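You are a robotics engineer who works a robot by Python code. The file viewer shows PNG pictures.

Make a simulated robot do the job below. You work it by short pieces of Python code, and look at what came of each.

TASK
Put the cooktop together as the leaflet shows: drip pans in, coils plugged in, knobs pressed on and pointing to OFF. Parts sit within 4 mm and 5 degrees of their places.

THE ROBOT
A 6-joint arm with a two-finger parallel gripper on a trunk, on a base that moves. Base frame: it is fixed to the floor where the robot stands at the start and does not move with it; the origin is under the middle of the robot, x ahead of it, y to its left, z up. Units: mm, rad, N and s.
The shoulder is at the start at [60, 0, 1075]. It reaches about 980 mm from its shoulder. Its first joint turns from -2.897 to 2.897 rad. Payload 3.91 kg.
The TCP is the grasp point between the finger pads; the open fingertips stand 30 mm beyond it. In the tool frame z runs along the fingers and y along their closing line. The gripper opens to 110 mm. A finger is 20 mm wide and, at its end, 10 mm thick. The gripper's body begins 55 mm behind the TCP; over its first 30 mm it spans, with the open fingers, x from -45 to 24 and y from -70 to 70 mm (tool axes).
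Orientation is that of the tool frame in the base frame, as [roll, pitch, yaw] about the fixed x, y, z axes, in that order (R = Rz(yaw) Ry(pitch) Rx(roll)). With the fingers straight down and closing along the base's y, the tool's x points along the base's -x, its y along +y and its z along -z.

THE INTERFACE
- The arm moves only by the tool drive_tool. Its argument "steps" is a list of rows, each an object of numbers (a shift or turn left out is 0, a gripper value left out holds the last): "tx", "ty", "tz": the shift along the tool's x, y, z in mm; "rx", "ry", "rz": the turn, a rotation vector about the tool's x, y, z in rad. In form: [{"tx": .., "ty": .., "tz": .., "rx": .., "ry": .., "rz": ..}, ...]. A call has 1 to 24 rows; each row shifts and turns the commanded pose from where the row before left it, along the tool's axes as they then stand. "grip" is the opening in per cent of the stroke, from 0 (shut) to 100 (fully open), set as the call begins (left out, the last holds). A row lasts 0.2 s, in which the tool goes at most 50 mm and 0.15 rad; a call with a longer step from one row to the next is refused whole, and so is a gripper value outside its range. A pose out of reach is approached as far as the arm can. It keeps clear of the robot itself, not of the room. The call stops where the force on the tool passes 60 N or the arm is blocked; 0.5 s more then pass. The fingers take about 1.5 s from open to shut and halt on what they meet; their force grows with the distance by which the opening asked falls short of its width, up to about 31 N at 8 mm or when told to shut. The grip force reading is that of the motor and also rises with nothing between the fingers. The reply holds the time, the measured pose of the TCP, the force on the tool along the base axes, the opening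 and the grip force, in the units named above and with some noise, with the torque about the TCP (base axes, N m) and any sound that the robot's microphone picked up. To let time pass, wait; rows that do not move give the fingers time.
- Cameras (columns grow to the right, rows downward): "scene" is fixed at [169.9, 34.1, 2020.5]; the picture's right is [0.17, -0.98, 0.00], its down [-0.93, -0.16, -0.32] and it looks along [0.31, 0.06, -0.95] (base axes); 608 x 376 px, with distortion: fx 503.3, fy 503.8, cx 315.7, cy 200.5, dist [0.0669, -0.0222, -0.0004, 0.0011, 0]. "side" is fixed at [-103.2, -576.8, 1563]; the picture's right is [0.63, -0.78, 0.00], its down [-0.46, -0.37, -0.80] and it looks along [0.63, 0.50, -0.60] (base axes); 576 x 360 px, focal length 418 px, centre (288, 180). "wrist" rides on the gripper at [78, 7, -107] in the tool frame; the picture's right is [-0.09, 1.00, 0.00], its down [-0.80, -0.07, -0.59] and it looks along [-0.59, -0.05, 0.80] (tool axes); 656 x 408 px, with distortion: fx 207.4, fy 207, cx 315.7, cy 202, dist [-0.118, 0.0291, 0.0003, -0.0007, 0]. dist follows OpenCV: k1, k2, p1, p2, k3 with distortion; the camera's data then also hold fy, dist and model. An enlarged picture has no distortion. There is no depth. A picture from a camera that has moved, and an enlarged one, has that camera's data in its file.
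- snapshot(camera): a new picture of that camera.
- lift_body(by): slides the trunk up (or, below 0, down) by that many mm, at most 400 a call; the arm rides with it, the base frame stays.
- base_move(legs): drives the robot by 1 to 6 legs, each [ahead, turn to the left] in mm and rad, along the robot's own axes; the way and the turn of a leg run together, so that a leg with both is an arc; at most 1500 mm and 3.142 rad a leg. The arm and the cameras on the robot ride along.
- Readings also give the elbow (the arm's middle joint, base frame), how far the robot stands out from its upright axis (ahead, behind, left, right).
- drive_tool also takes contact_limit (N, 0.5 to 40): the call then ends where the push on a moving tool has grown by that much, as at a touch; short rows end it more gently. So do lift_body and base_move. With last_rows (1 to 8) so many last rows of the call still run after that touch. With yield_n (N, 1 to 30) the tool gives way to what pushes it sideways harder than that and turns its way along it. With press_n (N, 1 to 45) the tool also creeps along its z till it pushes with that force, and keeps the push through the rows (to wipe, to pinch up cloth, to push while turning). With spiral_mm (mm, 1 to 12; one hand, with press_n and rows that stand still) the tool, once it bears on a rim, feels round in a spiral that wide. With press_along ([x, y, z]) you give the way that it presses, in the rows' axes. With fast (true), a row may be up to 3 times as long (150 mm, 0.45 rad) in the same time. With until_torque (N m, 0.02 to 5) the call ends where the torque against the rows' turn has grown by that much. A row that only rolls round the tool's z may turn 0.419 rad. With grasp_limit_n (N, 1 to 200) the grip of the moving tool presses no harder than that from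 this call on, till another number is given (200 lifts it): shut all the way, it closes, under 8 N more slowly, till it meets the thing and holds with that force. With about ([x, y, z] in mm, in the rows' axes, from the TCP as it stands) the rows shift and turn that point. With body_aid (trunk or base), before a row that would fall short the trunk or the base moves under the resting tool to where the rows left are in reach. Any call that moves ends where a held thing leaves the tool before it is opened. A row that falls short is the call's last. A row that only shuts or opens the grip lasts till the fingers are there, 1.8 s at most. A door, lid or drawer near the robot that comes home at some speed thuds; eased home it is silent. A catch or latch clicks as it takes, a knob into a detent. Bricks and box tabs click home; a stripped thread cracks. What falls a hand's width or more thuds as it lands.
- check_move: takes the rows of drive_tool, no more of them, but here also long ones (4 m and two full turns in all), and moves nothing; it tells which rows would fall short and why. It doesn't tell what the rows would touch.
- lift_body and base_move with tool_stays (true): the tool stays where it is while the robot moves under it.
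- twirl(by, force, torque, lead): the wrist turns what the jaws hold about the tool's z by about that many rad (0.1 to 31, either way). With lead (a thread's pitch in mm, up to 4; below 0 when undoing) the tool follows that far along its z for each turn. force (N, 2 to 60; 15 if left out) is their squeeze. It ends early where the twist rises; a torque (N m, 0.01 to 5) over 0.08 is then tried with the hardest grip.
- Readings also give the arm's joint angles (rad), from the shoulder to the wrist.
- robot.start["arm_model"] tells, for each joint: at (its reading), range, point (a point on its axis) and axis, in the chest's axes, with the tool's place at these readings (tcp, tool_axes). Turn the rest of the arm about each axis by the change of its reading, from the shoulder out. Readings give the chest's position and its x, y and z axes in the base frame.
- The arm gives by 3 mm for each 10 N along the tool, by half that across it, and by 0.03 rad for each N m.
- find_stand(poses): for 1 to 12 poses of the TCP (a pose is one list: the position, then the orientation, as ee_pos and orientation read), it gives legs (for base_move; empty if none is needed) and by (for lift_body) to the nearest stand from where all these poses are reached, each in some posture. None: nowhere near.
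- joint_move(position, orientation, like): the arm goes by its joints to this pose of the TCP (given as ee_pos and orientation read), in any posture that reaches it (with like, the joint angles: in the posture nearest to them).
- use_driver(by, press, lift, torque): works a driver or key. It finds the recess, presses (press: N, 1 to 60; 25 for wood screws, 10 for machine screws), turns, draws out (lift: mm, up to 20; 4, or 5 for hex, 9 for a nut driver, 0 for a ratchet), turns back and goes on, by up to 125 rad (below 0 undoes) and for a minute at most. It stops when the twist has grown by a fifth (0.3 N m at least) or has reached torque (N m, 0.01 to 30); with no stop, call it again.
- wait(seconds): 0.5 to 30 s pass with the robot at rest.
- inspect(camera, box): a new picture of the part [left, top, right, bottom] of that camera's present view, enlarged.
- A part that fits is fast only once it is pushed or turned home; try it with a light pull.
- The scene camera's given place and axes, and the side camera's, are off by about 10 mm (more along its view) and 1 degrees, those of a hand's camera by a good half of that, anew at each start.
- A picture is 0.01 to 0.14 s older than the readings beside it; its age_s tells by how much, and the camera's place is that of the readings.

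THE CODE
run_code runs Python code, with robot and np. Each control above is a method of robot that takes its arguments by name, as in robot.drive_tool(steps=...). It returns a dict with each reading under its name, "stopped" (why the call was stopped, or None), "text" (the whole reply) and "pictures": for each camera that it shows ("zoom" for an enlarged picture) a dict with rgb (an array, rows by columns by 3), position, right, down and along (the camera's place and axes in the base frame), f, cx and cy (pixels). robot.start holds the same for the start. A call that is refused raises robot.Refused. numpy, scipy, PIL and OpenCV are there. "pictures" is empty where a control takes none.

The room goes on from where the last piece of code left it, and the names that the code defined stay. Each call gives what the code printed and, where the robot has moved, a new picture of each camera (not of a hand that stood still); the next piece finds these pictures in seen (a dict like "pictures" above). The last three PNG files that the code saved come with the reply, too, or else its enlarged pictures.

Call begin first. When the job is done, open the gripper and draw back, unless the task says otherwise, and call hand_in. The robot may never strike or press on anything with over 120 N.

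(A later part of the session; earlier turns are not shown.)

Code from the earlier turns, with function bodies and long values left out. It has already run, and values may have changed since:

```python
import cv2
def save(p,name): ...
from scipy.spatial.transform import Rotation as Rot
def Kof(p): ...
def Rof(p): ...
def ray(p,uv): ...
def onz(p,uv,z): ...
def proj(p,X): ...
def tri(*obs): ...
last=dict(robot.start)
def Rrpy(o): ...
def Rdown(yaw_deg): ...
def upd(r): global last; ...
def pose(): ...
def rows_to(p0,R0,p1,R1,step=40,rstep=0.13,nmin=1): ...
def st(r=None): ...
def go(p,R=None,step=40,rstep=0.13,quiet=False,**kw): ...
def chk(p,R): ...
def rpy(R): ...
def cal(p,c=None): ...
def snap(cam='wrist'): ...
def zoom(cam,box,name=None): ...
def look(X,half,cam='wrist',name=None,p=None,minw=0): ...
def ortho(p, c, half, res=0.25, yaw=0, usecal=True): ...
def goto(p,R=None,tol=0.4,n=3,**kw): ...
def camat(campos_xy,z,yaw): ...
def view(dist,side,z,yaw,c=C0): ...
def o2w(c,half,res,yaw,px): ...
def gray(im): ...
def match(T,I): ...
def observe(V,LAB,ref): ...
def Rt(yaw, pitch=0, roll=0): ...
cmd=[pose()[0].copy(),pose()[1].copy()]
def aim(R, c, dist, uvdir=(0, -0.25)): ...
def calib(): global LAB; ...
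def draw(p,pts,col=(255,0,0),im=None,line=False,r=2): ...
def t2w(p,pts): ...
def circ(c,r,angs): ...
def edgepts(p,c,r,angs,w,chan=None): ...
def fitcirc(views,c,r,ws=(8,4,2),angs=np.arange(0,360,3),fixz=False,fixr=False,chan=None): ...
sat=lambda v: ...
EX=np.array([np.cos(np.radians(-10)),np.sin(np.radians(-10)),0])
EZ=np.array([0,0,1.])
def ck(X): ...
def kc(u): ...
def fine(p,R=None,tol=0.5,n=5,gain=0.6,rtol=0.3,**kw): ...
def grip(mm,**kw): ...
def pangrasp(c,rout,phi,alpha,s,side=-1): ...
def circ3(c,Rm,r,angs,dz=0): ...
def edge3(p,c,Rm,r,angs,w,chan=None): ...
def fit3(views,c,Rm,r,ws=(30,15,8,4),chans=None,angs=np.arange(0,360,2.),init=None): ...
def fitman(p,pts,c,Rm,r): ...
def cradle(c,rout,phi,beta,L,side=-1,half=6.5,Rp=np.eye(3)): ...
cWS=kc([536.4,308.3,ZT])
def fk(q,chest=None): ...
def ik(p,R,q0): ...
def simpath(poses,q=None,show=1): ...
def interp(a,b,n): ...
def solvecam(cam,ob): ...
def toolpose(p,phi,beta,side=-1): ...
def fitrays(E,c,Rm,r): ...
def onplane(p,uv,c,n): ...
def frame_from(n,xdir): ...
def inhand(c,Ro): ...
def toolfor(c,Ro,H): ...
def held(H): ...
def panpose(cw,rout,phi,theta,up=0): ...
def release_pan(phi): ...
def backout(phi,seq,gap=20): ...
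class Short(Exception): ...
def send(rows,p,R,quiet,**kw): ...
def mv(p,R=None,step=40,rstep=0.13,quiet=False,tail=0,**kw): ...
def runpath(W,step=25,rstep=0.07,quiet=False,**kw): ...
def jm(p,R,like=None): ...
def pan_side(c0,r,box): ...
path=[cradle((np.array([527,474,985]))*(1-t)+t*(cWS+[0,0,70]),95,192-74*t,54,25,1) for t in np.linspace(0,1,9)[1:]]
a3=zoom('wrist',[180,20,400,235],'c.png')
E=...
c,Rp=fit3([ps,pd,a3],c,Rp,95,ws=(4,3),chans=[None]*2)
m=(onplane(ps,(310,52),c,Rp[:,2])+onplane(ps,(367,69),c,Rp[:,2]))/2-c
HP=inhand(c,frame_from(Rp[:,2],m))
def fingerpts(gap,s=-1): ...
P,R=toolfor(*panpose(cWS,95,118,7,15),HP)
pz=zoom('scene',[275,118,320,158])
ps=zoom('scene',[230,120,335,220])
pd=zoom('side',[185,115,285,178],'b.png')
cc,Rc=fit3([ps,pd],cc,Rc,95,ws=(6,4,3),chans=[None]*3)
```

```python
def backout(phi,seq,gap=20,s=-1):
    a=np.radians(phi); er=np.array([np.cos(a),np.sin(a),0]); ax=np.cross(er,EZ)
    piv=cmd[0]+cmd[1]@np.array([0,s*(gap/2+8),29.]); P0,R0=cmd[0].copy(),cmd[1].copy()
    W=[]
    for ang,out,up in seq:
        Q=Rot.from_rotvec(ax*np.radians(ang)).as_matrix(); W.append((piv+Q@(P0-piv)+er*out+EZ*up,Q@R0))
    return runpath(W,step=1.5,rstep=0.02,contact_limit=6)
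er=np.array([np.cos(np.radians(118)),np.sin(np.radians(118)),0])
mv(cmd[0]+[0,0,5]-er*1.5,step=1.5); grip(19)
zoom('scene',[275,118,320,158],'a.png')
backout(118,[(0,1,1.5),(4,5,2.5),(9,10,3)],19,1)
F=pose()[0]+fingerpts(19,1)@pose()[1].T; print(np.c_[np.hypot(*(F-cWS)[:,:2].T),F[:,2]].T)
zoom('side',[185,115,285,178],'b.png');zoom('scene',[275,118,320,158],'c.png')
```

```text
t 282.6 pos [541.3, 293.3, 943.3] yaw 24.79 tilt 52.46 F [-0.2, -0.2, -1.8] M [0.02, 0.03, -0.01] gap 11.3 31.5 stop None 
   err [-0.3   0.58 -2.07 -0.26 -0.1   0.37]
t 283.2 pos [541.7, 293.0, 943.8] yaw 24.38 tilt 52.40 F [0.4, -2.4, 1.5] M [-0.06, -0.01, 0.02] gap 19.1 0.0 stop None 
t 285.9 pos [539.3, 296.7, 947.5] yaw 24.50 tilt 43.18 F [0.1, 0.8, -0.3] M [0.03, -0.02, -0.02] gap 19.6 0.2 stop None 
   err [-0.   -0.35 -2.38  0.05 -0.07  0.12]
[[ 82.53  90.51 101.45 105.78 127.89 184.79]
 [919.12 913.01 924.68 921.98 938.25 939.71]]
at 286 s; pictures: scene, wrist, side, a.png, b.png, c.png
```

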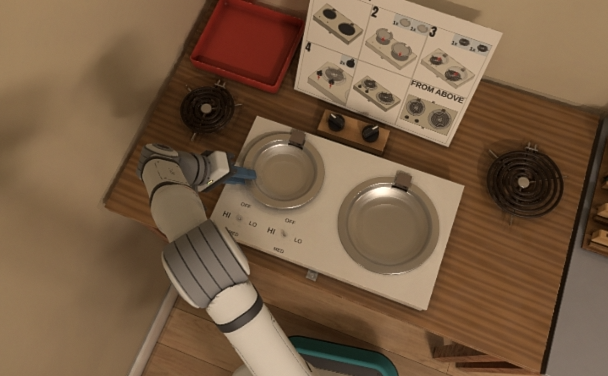

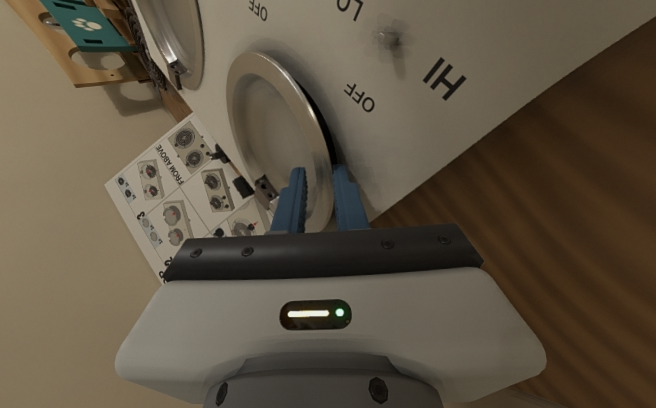

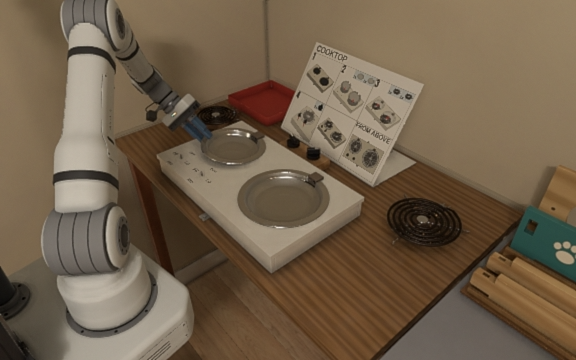

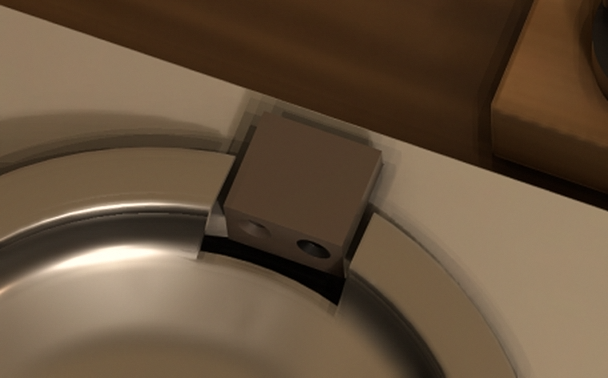

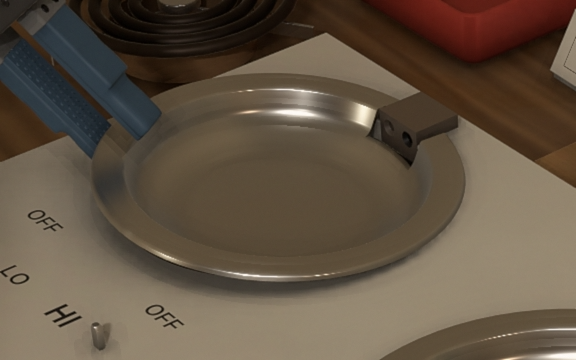

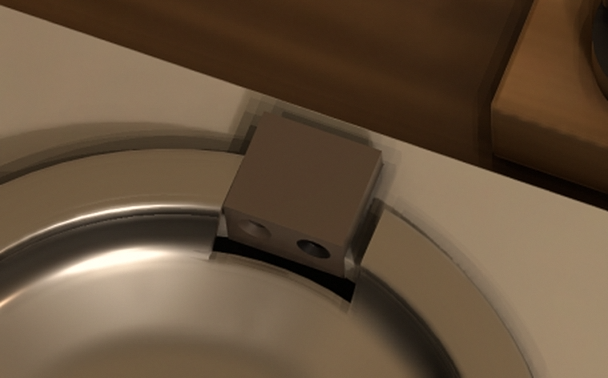

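```python
backout(118,[(4,6,0),(6,18,0.5)],19,1)
mv(cmd[0]+er*5+[0,0,15],step=3,contact_limit=4); mv(cmd[0]+er*20+[0,0,70],step=20)
upd(robot.wait(seconds=0.5))
ps=zoom('scene',[230,120,335,220]); pd=zoom('side',[185,115,285,178],'b.png')
cc,Rc=fit3([ps,pd],cWS+[0,-2,2],np.eye(3),95,ws=(8,4,3),chans=[None]*3); print(ck(cc),ck(cWS))
save(draw(ps,circ3(cc,Rc,95,np.arange(0,361,3)),line=True),'a.png')
zoom('scene',[275,118,320,158],'c.png')
```

```text
t 288.6 pos [533.6, 309.5, 948.2] yaw 24.50 tilt 37.16 F [0.3, -1.0, -0.1] M [-0.05, 0.01, 0.04] gap 19.3 0.1 stop None 
   err [ 1.11 -0.35 -2.74  0.05  0.01  0.1 ]
t 290.2 pos [530.2, 313.4, 964.7] yaw 24.50 tilt 37.16 F [-0.2, -1.2, 0.1] M [0.01, 0.01, 0.0] gap 19.3 0.1 stop None 
   err [ 0.05 -0.87 -1.24  0.05  0.01  0.1 ]
t 291.4 pos [522.3, 332.8, 1035.1] yaw 24.50 tilt 37.22 F [0.1, 0.0, -0.4] M [0.01, 0.03, -0.02] gap 19.3 0.1 stop None 
   err [ 1.54  0.88 -0.84  0.04 -0.12  0.1 ]
c [582.69 209.18 909.92] n [-0.01 -0.01  1.  ] tilt 0.9 toward -151 356 mad 0.27
[537.51 307.18 909.92] [536.4 308.3 910. ]
at 292 s; pictures: scene, wrist, side, b.png, a.png, c.png
```

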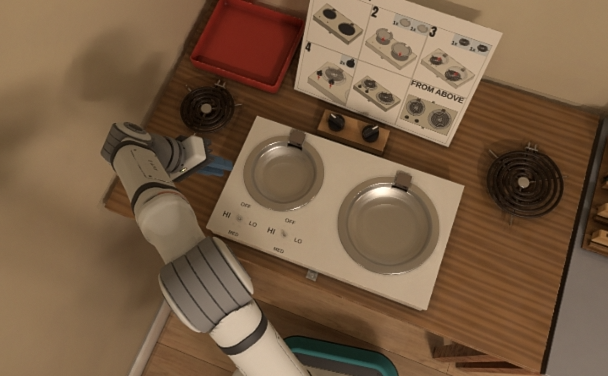

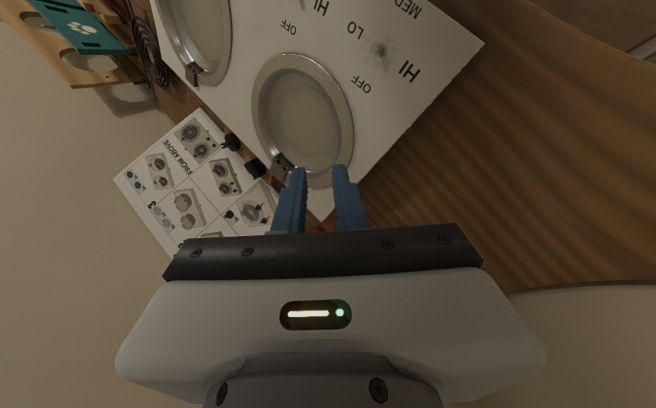

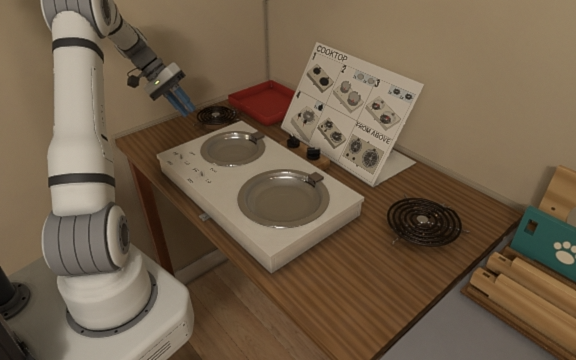

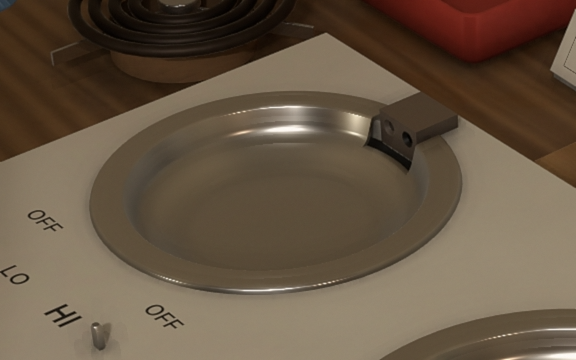

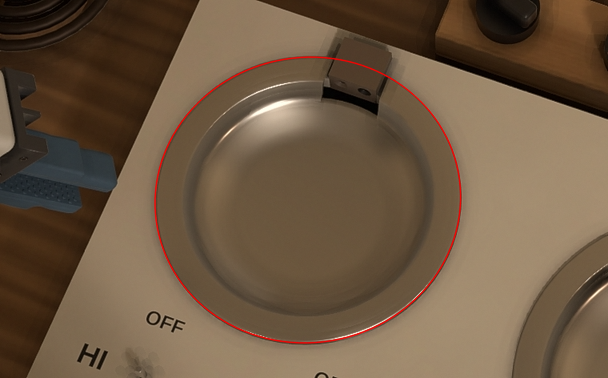

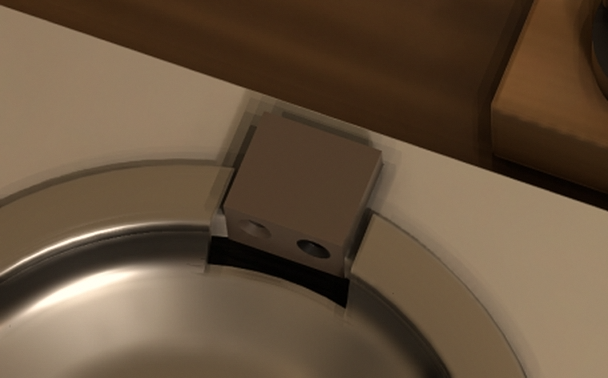

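```python
SC=snap('scene');SD=snap('side')
CB,e=tri((cal(SC),(524,183)),(cal(SD),(423,219))); CS,e2=tri((cal(SC),(206,108)),(cal(SD),(216,115))); print(CB,e,CS,e2)
mv([520,250,1070],Rdown(0),grip=100,rstep=0.1)
VC=[]
for dist,z,yaw in [(50,1010,-10),(70,1000,-80),(70,1000,60)]:
    P,R=view(dist,0,z,yaw,CB); print(P,chk(P,R))
    if not VC: mv([P[0]-60,P[1],1060],R)
    mv(P,R); upd(robot.wait(seconds=0.5))
    VC.append(look(CB,105))
for i,n in enumerate('abc'): save(VC[i],n+'.png')
```

```text
[ 670.66 -349.72  885.68] [0.7, 0.7] [727.26 442.7  878.7 ] [0.0, 0.0]
t 294.0 pos [519.0, 250.1, 1069.2] yaw 0.09 tilt 0.31 F [0.2, -0.1, -1.0] M [0.0, -0.01, -0.02] gap 110.2 0.0 stop None 
   err [-1.    0.1  -0.8  -0.21 -0.23  0.09]
[ 697.02 -361.47 1010.  ] every row is in reach
t 297.7 pos [641.7, -359.7, 1061.2] yaw -9.72 tilt 0.41 F [-0.3, -0.4, 0.4] M [-0.02, 0.01, 0.01] gap 110.2 0.1 stop None 
   err [4.68 1.77 1.2  0.16 0.38 0.28]
t 298.6 pos [699.0, -358.8, 1008.3] yaw -9.89 tilt 0.57 F [-0.3, 0.4, 0.0] M [0.0, 0.01, -0.01] gap 110.2 0.0 stop None 
   err [ 1.98  2.67 -1.7   0.07  0.57  0.11]
[ 665.16 -358.81 1000.  ] every row is in reach
t 301.5 pos [664.0, -359.2, 1001.4] yaw -80.13 tilt 0.21 F [0.4, -0.2, 0.2] M [-0.01, 0.01, 0.0] gap 110.2 0.1 stop None 
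   err [-1.16 -0.39  1.4   0.02  0.21 -0.13]
[ 680.72 -346.29 1000.  ] every row is in reach
t 306.2 pos [678.1, -347.0, 1000.6] yaw 60.19 tilt 0.47 F [0.6, -0.7, 0.4] M [0.0, -0.05, 0.0] gap 110.2 0.0 stop None 
   err [-2.62 -0.71  0.6  -0.14  0.45  0.19]
at 307 s; pictures: scene, wrist, side, a.png, b.png, c.png
```

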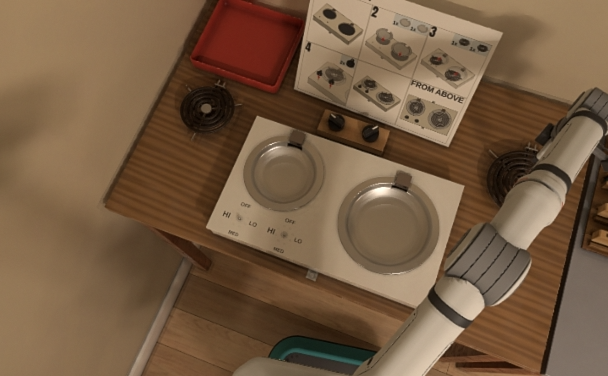

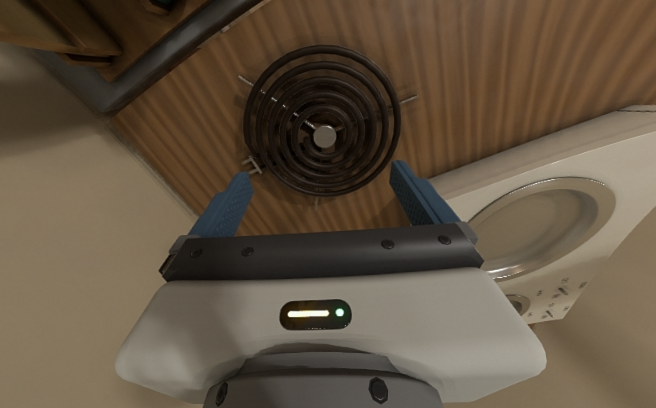

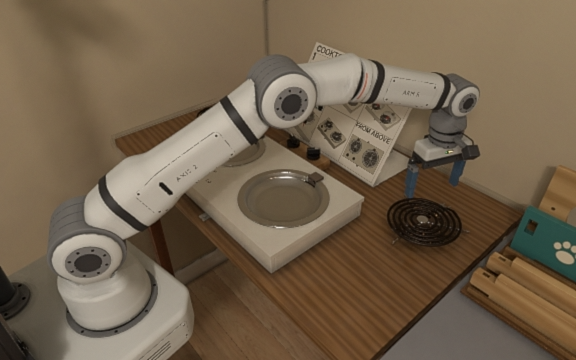

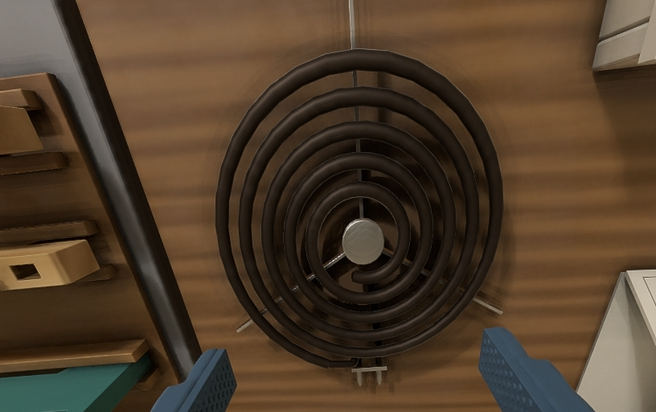

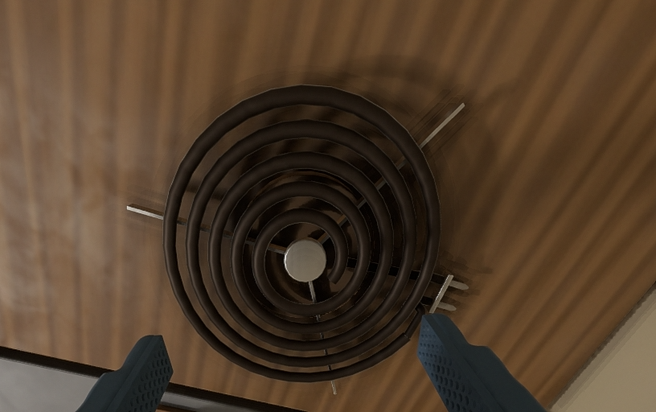

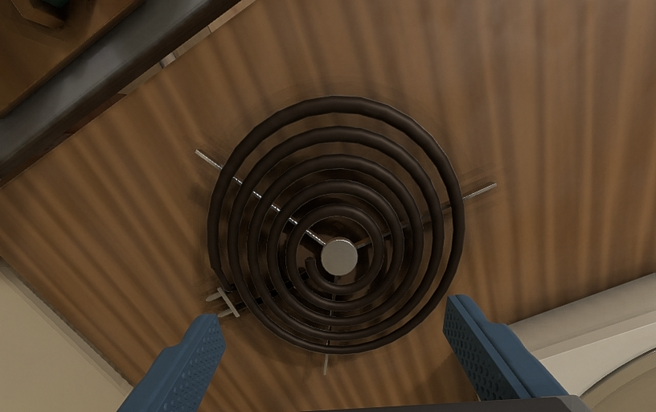

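```python
q=[cal(p) for p in VC]
for k,v in {'cap':[(363,242),(305,261),(339,257)],'arm front':[None,(128,208),(495,185)],'arm R':[(237,331),(335,393),(196,151)],'arm L':[(501,312),(463,104),(325,374)],'prong R':[(361,386),(456,308),(206,299)],'prong L':[(379,384),(468,288),(218,317)]}.items():
    X,e=tri(*[(a,b) for a,b in zip(q,v) if b]); print(k,X,ck(X),e)
    if k=='cap': CB=X
wc=look(CB,40,name='a.png'); wp=look(CB+EX*100-[0,0,12],25,name='b.png')
save(ortho(VC[0],CB,120,0.3,-10),'c.png')
```

```text
cap [ 671.48 -347.68  884.74] [ 721.65 -225.79  884.74] [0.4, 0.4, 0.2]
arm front [ 565.63 -327.88  880.81] [ 613.97 -224.68  880.81] [0.6, 0.6]
arm R [ 708.09 -449.71  878.33] [ 775.43 -319.92  878.33] [1.1, 1.1, 0.7]
arm L [ 742.08 -264.59  877.3 ] [ 776.75 -131.71  877.3 ] [0.8, 0.5, 0.5]
prong R [ 783.93 -375.98  865.11] [ 837.31 -234.14  865.11] [0.8, 0.6, 0.2]
prong L [ 784.38 -359.96  869.36] [ 834.97 -218.29  869.36] [1.2, 0.6, 0.8]
at 307 s; pictures: a.png, b.png, c.png
```

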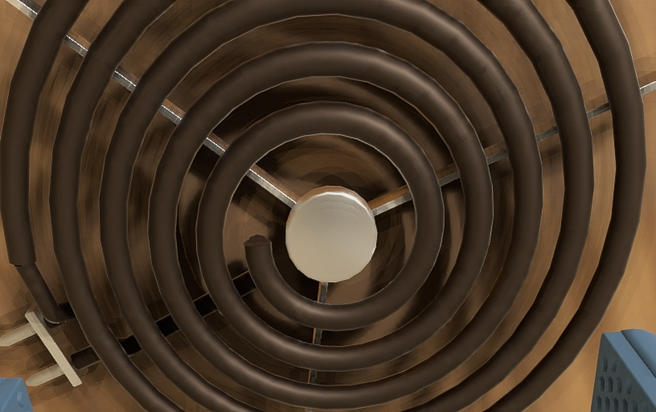

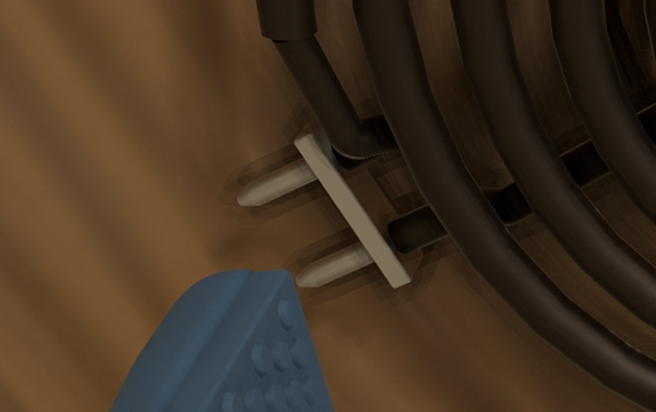

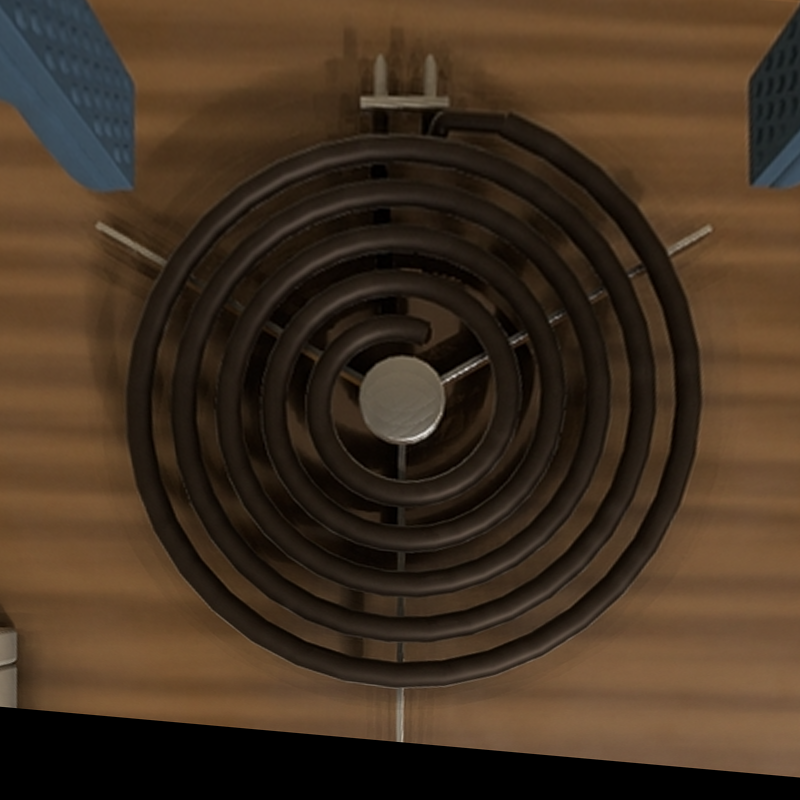

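```python
print(tri((cal(wp),(239,202)),(q[0],(361,386)),(q[1],(456,308))), tri((cal(wp),(299,282)),(q[0],(379,384)),(q[1],(468,288))))
PL=CB+EX*105-[0,0,16]
R=Rt(-10,0,0); P=CB+EX*40+[0,0,75]; mv(P,R); upd(robot.wait(seconds=0.5))
wc2=look(CB,45); wp2=look(PL,25,name='b.png')
o=ortho(wc2,[CB[0],CB[1],884],45,0.12,-10)
for rr in (13,20,25,30): cv2.circle(o,(375,375),int(rr/0.12),(255,0,0),1)
save(o,'a.png')
ds=zoom('side',[385,190,470,250]); ss=zoom('scene',[475,135,575,230])
save(ds,'c.png')
```

```text
(array([ 783.23, -375.55,  866.71]), [0.3, 0.7, 0.7]) (array([ 785.07, -360.3 ,  867.73]), [0.5, 0.9, 0.5])
t 309.1 pos [710.6, -354.0, 959.3] yaw -9.95 tilt 0.27 F [-0.4, 0.9, -0.3] M [0.0, -0.01, -0.03] gap 110.2 0.0 stop None 
   err [-0.27  0.62 -0.44  0.19  0.2   0.05]
at 310 s; pictures: scene, wrist, side, b.png, a.png, c.png
```

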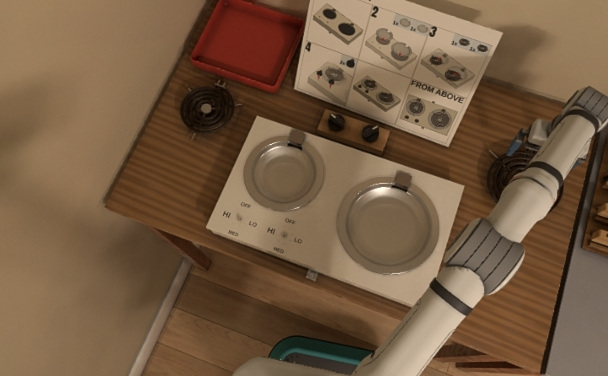

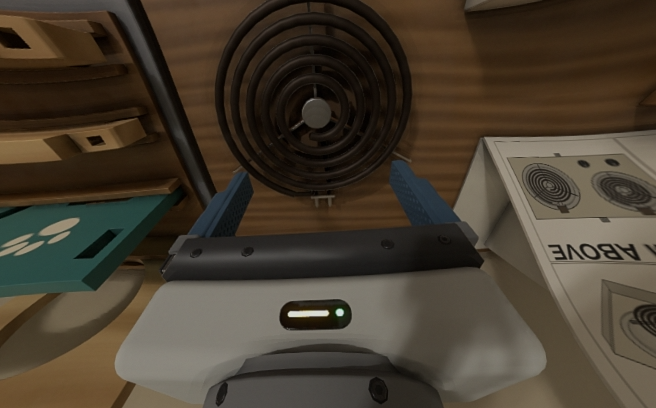

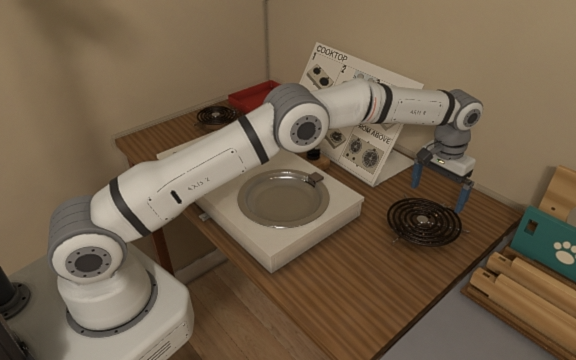

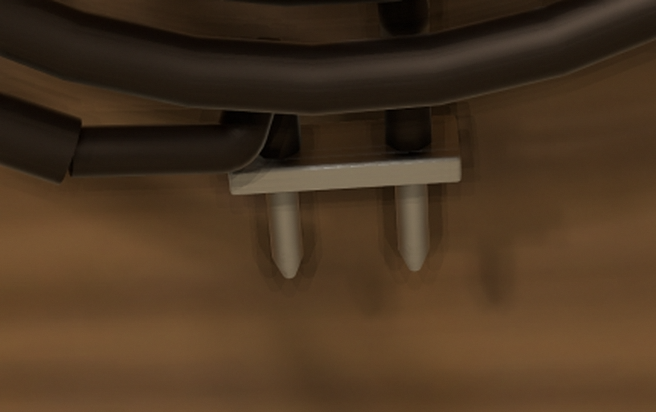

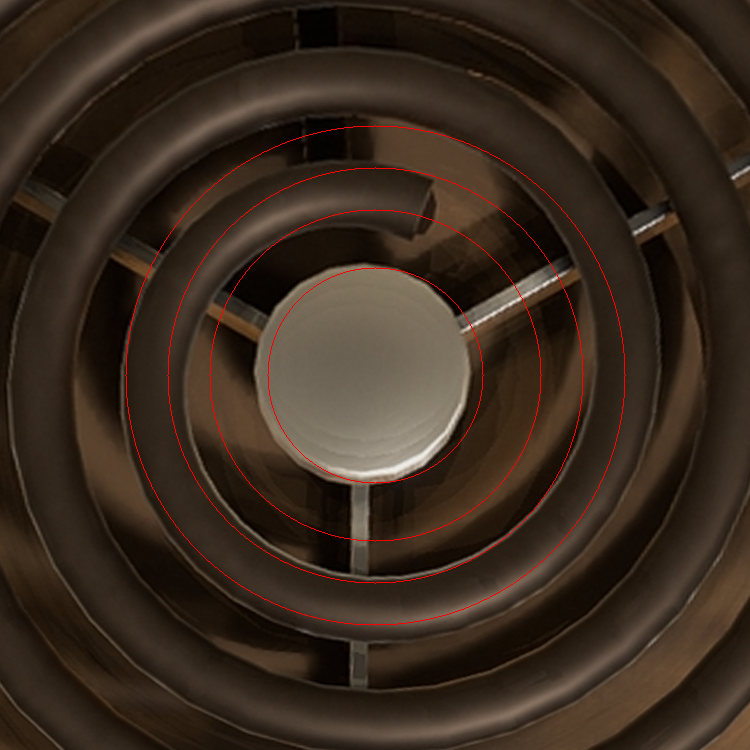

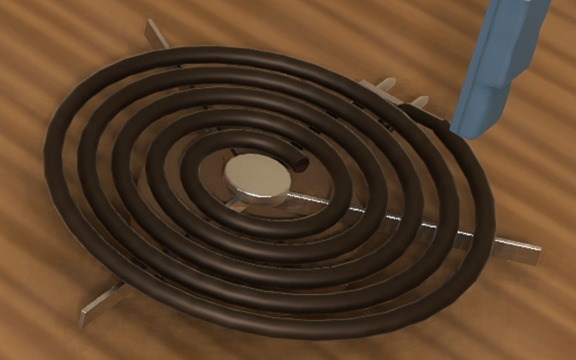

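```python
bright=lambda v:v.sum(0)/3
def coilgrasp(c,yaw,ang,rmid,tipz):
    a=np.radians(yaw-ang); er=np.array([np.cos(a),np.sin(a),0])
    P=np.array([c[0],c[1],tipz+30])+er*rmid
    return P,Rdown(yaw-ang+90)
def capfit(c,name=None):
    w=look(c,25,minw=60); c,r=fitcirc([w],c,13,ws=(3,1.5),fixz=True,chan=bright,angs=np.arange(0,360,6))
    if name: save(draw(w,circ(c,r,np.arange(0,361,6)),line=True),name)
    return c
CB=np.array([671.7,-346.8,885.]); yB=-10.2
G,RG=coilgrasp(CB,yB,102,58.3,877)
mv(G+[0,0,50],RG,grip=68/1.1); fine(G+[0,0,16],RG,step=8)
CB=capfit(CB,'a.png')
G,RG=coilgrasp(CB,yB,102,58.3,877); G-=RG[:,1]*0.5
fine(G+[0,0,13],RG,tol=0.35,n=8)
zoom('wrist',[240,110,420,230],'b.png')
```

```text
t 310.6 pos [650.0, -403.7, 954.1] yaw -22.04 tilt 0.07 F [-0.5, -0.5, 0.4] M [0.01, 0.0, 0.02] gap 68.2 0.0 stop None 
   err [ 0.33 -2.92 -2.9   0.05  0.04  0.16]
t 315.0 pos [650.8, -399.9, 922.6] yaw -21.98 tilt 0.15 F [-0.3, -0.1, 0.5] M [0.01, 0.0, 0.02] gap 68.2 0.2 stop None 
   fine err [ 1.13  0.88 -0.4 ] [-0.04  0.14  0.22] 4
circle [ 673.85 -347.2   885.  ] 12.78 n 38 mad 0.02
t 320.3 pos [652.6, -402.8, 920.1] yaw -21.98 tilt 0.23 F [-0.3, -0.8, -0.7] M [-0.02, -0.02, 0.02] gap 68.2 0.0 stop None 
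   fine err [ 0.97 -1.15  0.1 ] [-0.07  0.22  0.22] 7
at 320 s; pictures: scene, wrist, side, a.png, b.png
```

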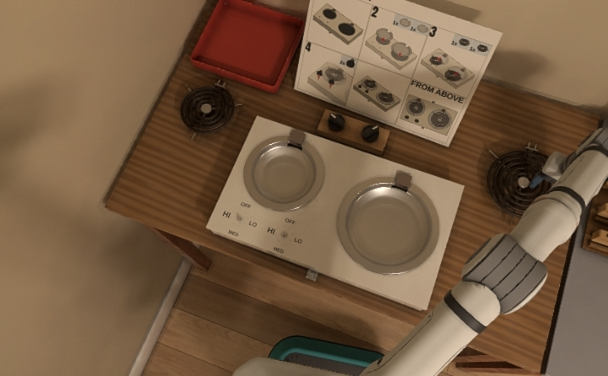

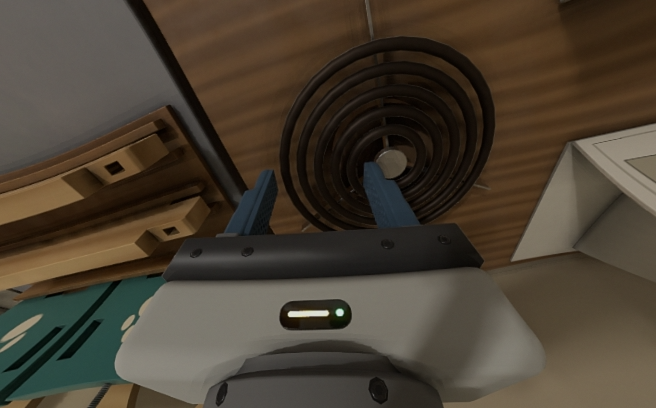

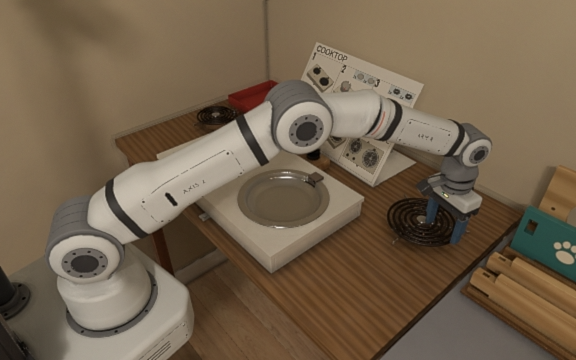

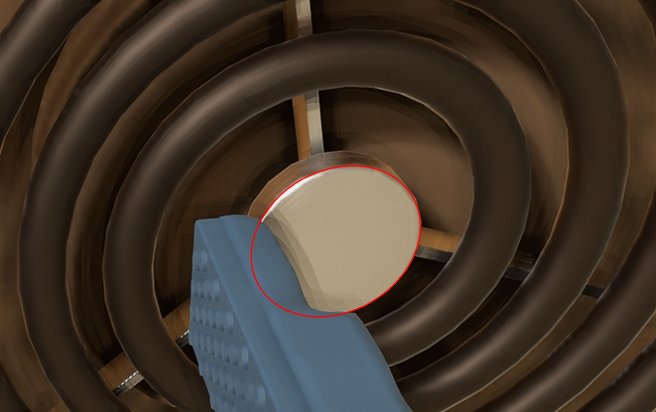

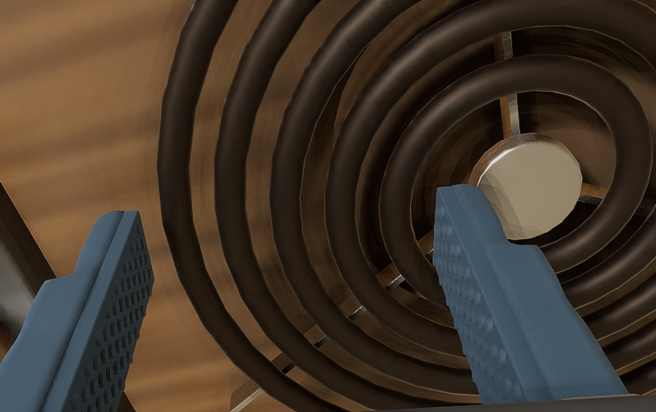

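```python
r=mv(cmd[0]-[0,0,13],step=1,contact_limit=3.5); upd(robot.wait(seconds=0.5)); st(); print(G, RG.T@(pose()[0]-G))
zoom('wrist',[240,110,420,230],'b.png'); zoom('side',[395,190,475,250],'a.png')
```

```text
t 322.2 pos [652.8, -401.6, 916.1] yaw -22.49 tilt 0.15 F [0.2, 0.1, 1.1] M [0.02, -0.01, 0.01] gap 68.1 0.0 stop stopped in row 7: the force on the tool changed by as much as was asked; the commanded pose now lies on the row's line, as far along as the tool got 
   err [-0.2  -0.34  9.04  0.02  0.11 -0.19]
t 322.8 pos [651.8, -399.5, 918.3] yaw -22.49 tilt 0.15 F [-0.2, -1.0, 1.5] M [0.01, -0.05, -0.03] gap 67.9 0.1 stop None 
[ 651.63 -401.65  907.  ] [  0.66   2.05 -11.3 ]
at 323 s; pictures: scene, wrist, side, b.png, a.png
```

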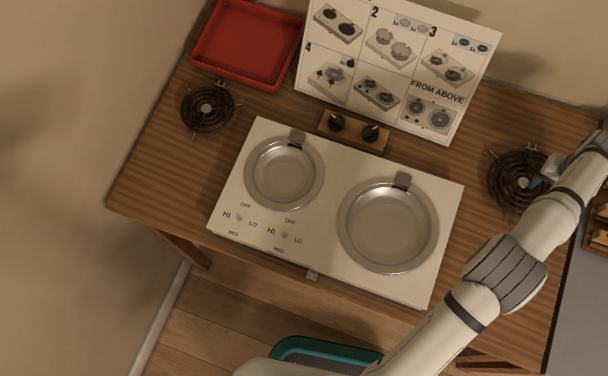

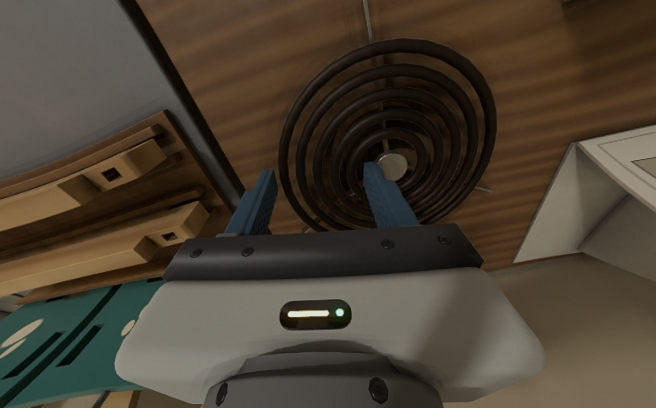

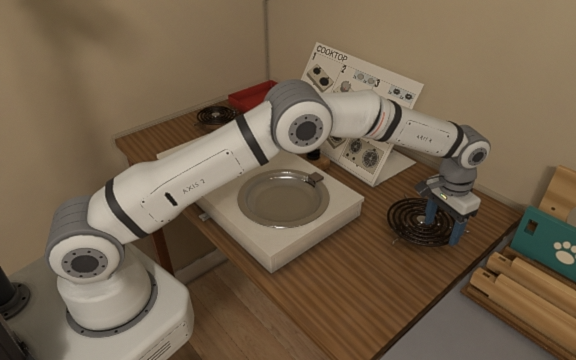

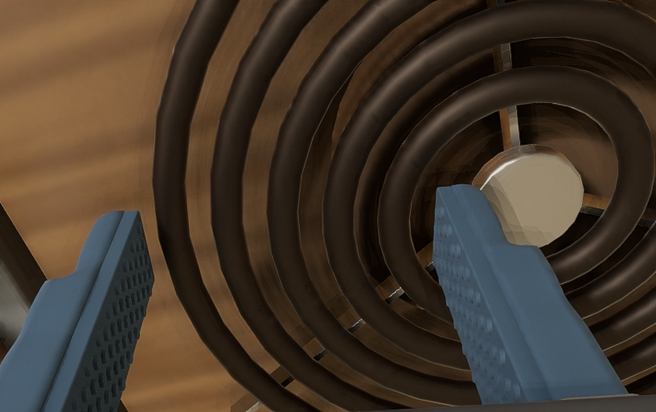

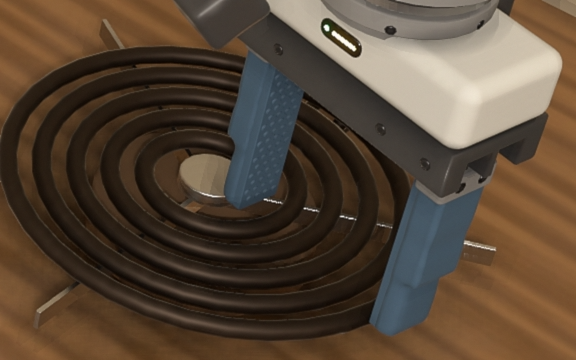

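```python
erB=-RG[:,1]; 
def rad(): return (pose()[0]-CB)@erB
mv(cmd[0]+[0,0,3],step=1.5,quiet=True); print(rad())
def creep(target,fn,d,tol=0.3,n=12,stp=0.5):
    for i in range(n):
        e=target-fn()
        if abs(e)<tol: break
        mv(cmd[0]+d*np.clip(e*0.7,-1.5,1.5),step=stp,quiet=True,tail=1)
    print('creep',round(fn(),2),i)
creep(59.8,rad,erB)
for k in range(5):
    r=mv(cmd[0]-[0,0,3],step=0.75,contact_limit=3.5,quiet=True); print(round(rad(),1),last['ee_pos'],last['force'])
    if r['stopped'] or pose()[0][2]<908: break
zoom('wrist',[330,130,430,215],'b.png'); zoom('side',[405,200,450,235],'a.png')
```

```text
59.56692598298419
creep 59.57 0
58.2 [650.6, -400.6, 916.7] [0.3, -0.8, 0.3]
t 325.8 pos [650.7, -400.3, 916.7] yaw -22.38 tilt 0.23 F [0.0, -1.0, 1.5] M [0.02, -0.03, 0.0] gap 67.9 0.1 stop stopped in row 4: the force on the tool changed by as much as was asked; the commanded pose now lies on the row's line, as far along as the tool got 
   err [-2.1   1.3   3.6  -0.07  0.15  0.11]
57.9 [650.7, -400.3, 916.7] [0.0, -1.0, 1.5]
at 326 s; pictures: scene, wrist, side, b.png, a.png
```

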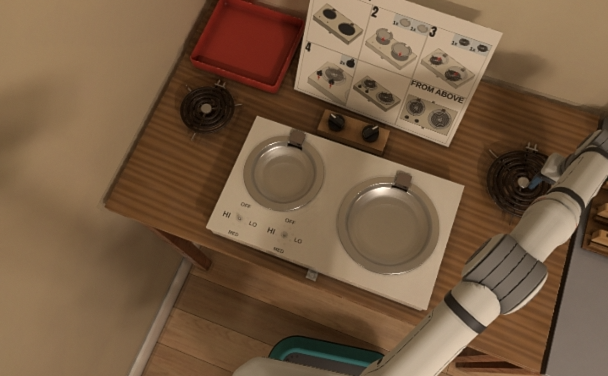

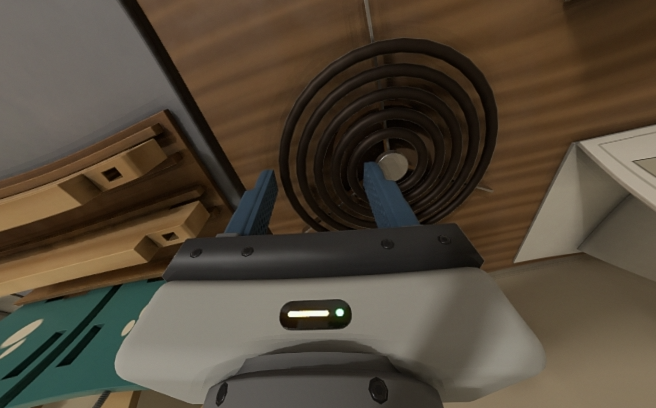

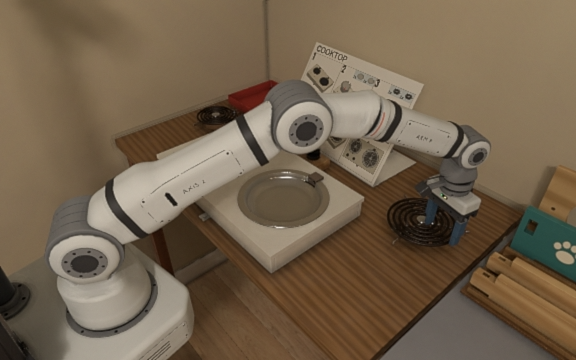

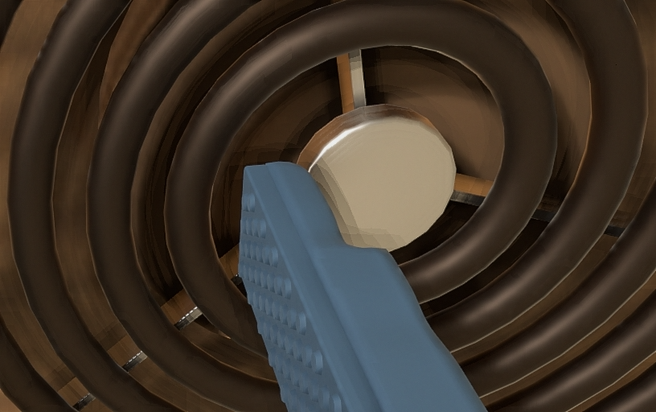

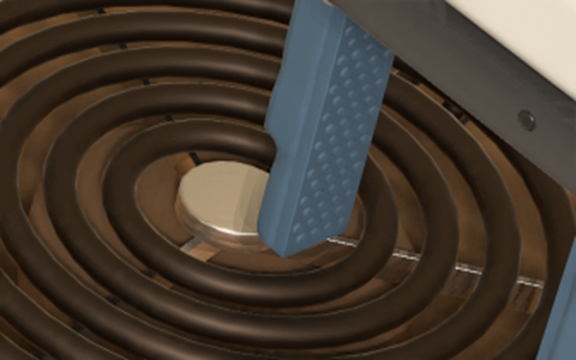

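```python
for k in range(8):
    mv(cmd[0]+erB*0.5,step=0.5,quiet=True,tail=1); print(round(rad(),1),last['ee_pos'],last['force'])
    if rad()>59.4: break
for k in range(5):
    r=mv(cmd[0]-[0,0,2.5],step=0.75,contact_limit=3.5,quiet=True); print(round(rad(),1),last['ee_pos'],last['force'])
    if r['stopped'] or pose()[0][2]<908: break
zoom('wrist',[330,130,430,215],'b.png'); zoom('side',[405,200,450,235],'a.png')
```

```text
57.8 [650.8, -400.2, 917.1] [0.3, -0.4, -0.3]
58.8 [650.7, -401.3, 917.8] [-0.2, 1.3, -0.1]
58.9 [651.9, -401.9, 916.5] [-0.6, -0.4, 0.4]
60.1 [651.4, -402.9, 917.9] [-0.3, -0.6, 0.7]
t 330.2 pos [651.0, -402.9, 916.8] yaw -22.32 tilt 0.23 F [-0.2, 0.0, 0.2] M [0.07, 0.0, 0.02] gap 68.3 0.3 stop stopped in row 4: the force on the tool changed by as much as was asked; the commanded pose now lies on the row's line, as far along as the tool got 
   err [ 1.06 -0.75  2.6  -0.    0.    0.06]
60.2 [651.0, -402.9, 916.8] [-0.2, 0.0, 0.2]
at 330 s; pictures: scene, wrist, side, b.png, a.png
```

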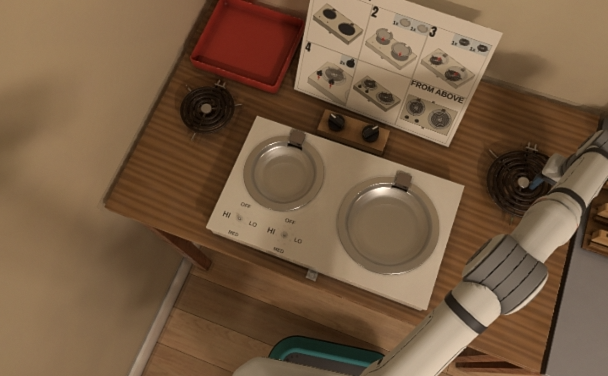

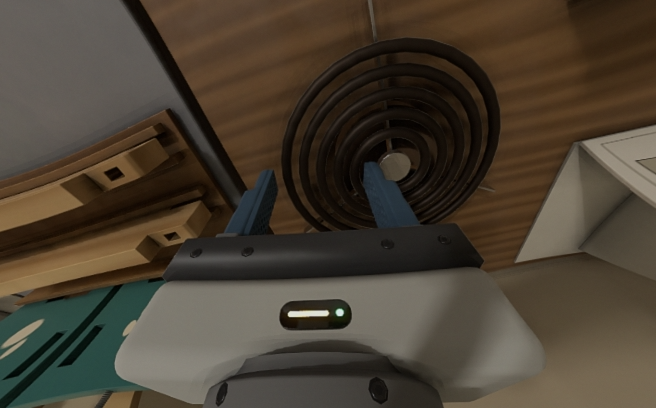

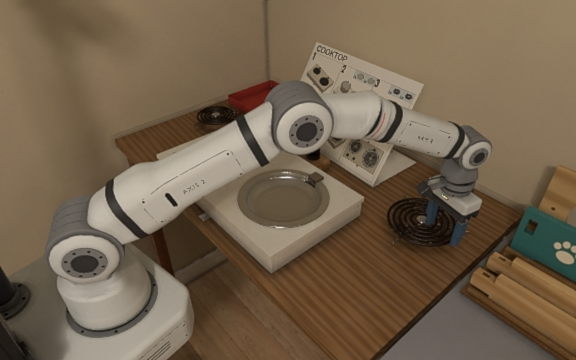

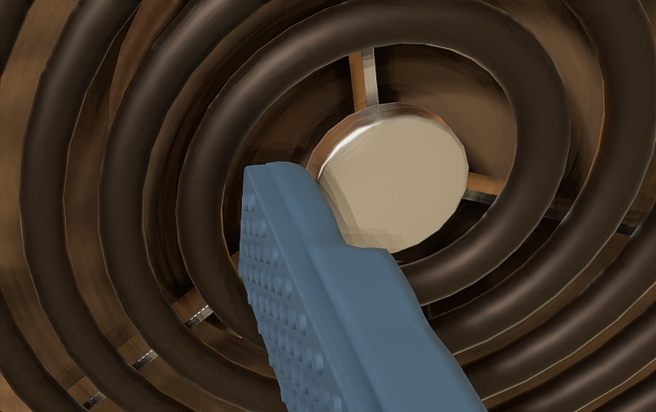

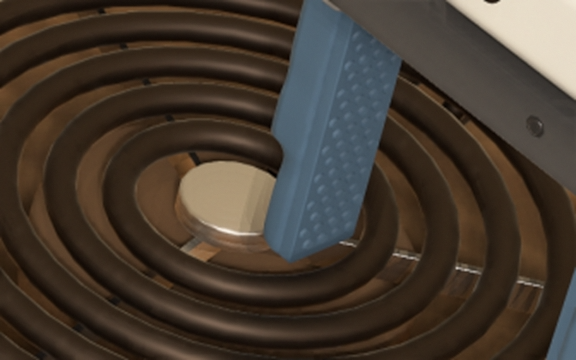

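```python
mv(cmd[0]+[0,0,12],step=4,quiet=True)
CB[2]=886.5; CB=capfit(CB); print(CB)
def cornerpose(c,yaw,ang,rpad,gap,tipz,pitch):
    a=np.radians(yaw-ang); er=np.array([np.cos(a),np.sin(a),0])
    R=Rt(yaw-ang+90,pitch,0); corner=np.array([10*-np.sign(pitch),gap/2+0.5,30])
    return np.array([c[0],c[1],tipz])+er*rpad-R@corner,R
Gp,Rg=cornerpose(CB,yB,100,26.3,68,886.8,-30)
mv(Gp+[0,0,15],Rg,step=10); fine(Gp+[0,0,8],Rg,n=3); 
mv(cmd[0]-[0,0,4],step=1,quiet=True)
erB=-Rg[:,1]
def rad(): return (pose()[0]+pose()[1]@np.array([10,34.5,30])-CB)@erB
def tipz(): return (pose()[0]+pose()[1]@np.array([10,34.5,30]))[2]
for k in range(6):
    e=np.clip(26.3-rad(),-1,1)*0.7
    r=mv(cmd[0]-[0,0,2]+erB*e,step=0.7,contact_limit=3.5,quiet=True); print(round(rad(),1),round(tipz(),1),last['force'])
    if r['stopped'] or tipz()<880: break
zoom('wrist',[330,130,430,215],'b.png'); zoom('side',[405,200,450,235],'a.png')
```

```text
circle [ 672.16 -349.12  886.5 ] 14.08 n 42 mad 0.4
[ 672.16 -349.12  886.5 ]
t 332.5 pos [645.1, -402.7, 931.9] yaw -20.43 tilt 30.31 F [0.0, 0.6, -0.5] M [-0.04, -0.02, 0.0] gap 68.3 0.0 stop None 
   err [-0.12  1.29 -0.88  0.01 -0.33 -0.16]
t 334.7 pos [645.2, -405.7, 926.3] yaw -20.03 tilt 29.91 F [-0.2, 0.4, -0.1] M [-0.01, -0.01, 0.01] gap 68.3 0.0 stop None 
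   fine err [-0.02 -1.71  0.52] [-0.09  0.13  0.1 ] 2
26.8 889.7 [-0.3, 0.8, 0.6]
26.2 887.7 [-0.3, 1.1, 0.8]
25.8 887.6 [0.8, -1.4, 2.8]
25.6 887.4 [-0.7, -0.4, 4.6]
t 340.1 pos [645.1, -403.4, 918.5] yaw -19.97 tilt 29.85 F [0.3, 0.8, 1.7] M [0.07, -0.04, 0.01] gap 68.0 0.4 stop stopped in row 2: the force on the tool changed by as much as was asked; the commanded pose now lies on the row's line, as far along as the tool got 
   err [ 0.76  1.12  5.79  0.16 -0.16  0.24]
25.7 887.6 [0.3, 0.8, 1.7]
at 340 s; pictures: scene, wrist, side, b.png, a.png
```

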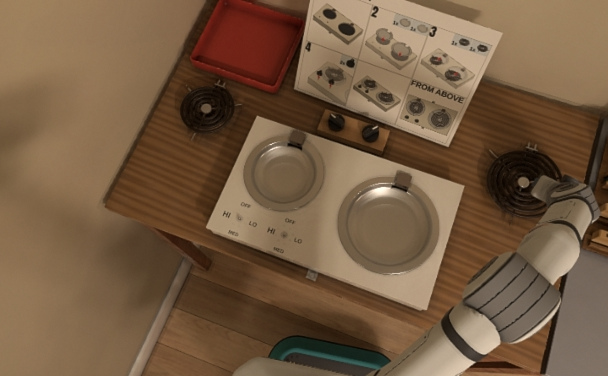

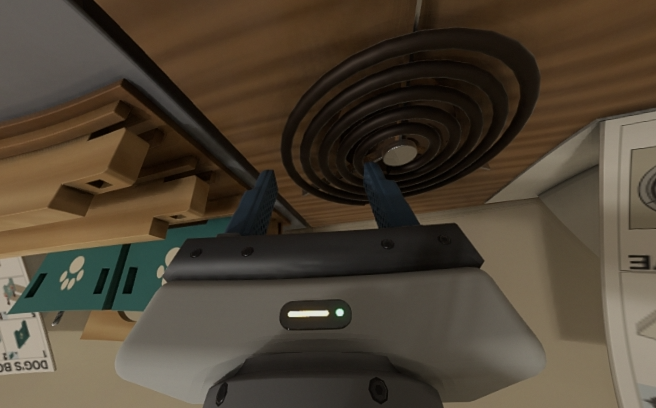

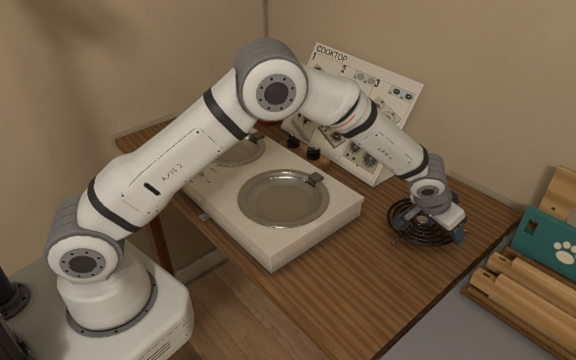

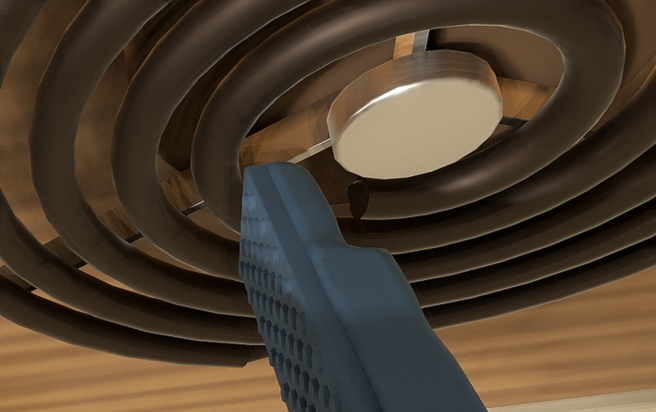

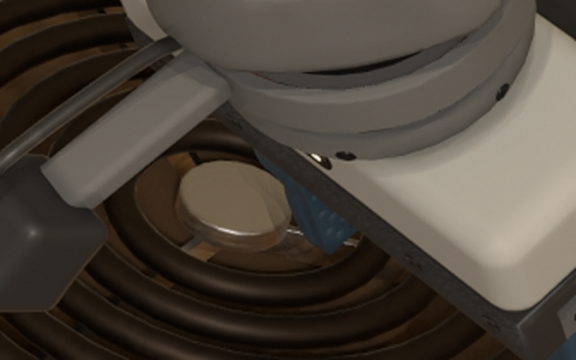

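```python
mv(cmd[0]+[0,0,3],step=1.5,quiet=True); 
creep(24.0,rad,erB)
for k in range(5):
    e=np.clip(24.0-rad(),-1,1)*0.7
    r=mv(cmd[0]-[0,0,1.5]+erB*e,step=0.7,contact_limit=3.5,quiet=True); print(round(rad(),1),round(tipz(),1),last['force'])
    if r['stopped'] or tipz()<880 or last['force'][2]>3: break
zoom('wrist',[330,130,430,215],'b.png')
```

```text
creep 23.76 11
25.4 886.3 [-0.7, -0.4, 0.7]
25.4 886.2 [0.2, -0.5, 2.4]
24.5 886.7 [-0.8, -1.0, 2.8]
24.5 886.6 [-1.3, -0.5, 4.6]
at 352 s; pictures: scene, wrist, side, b.png
```

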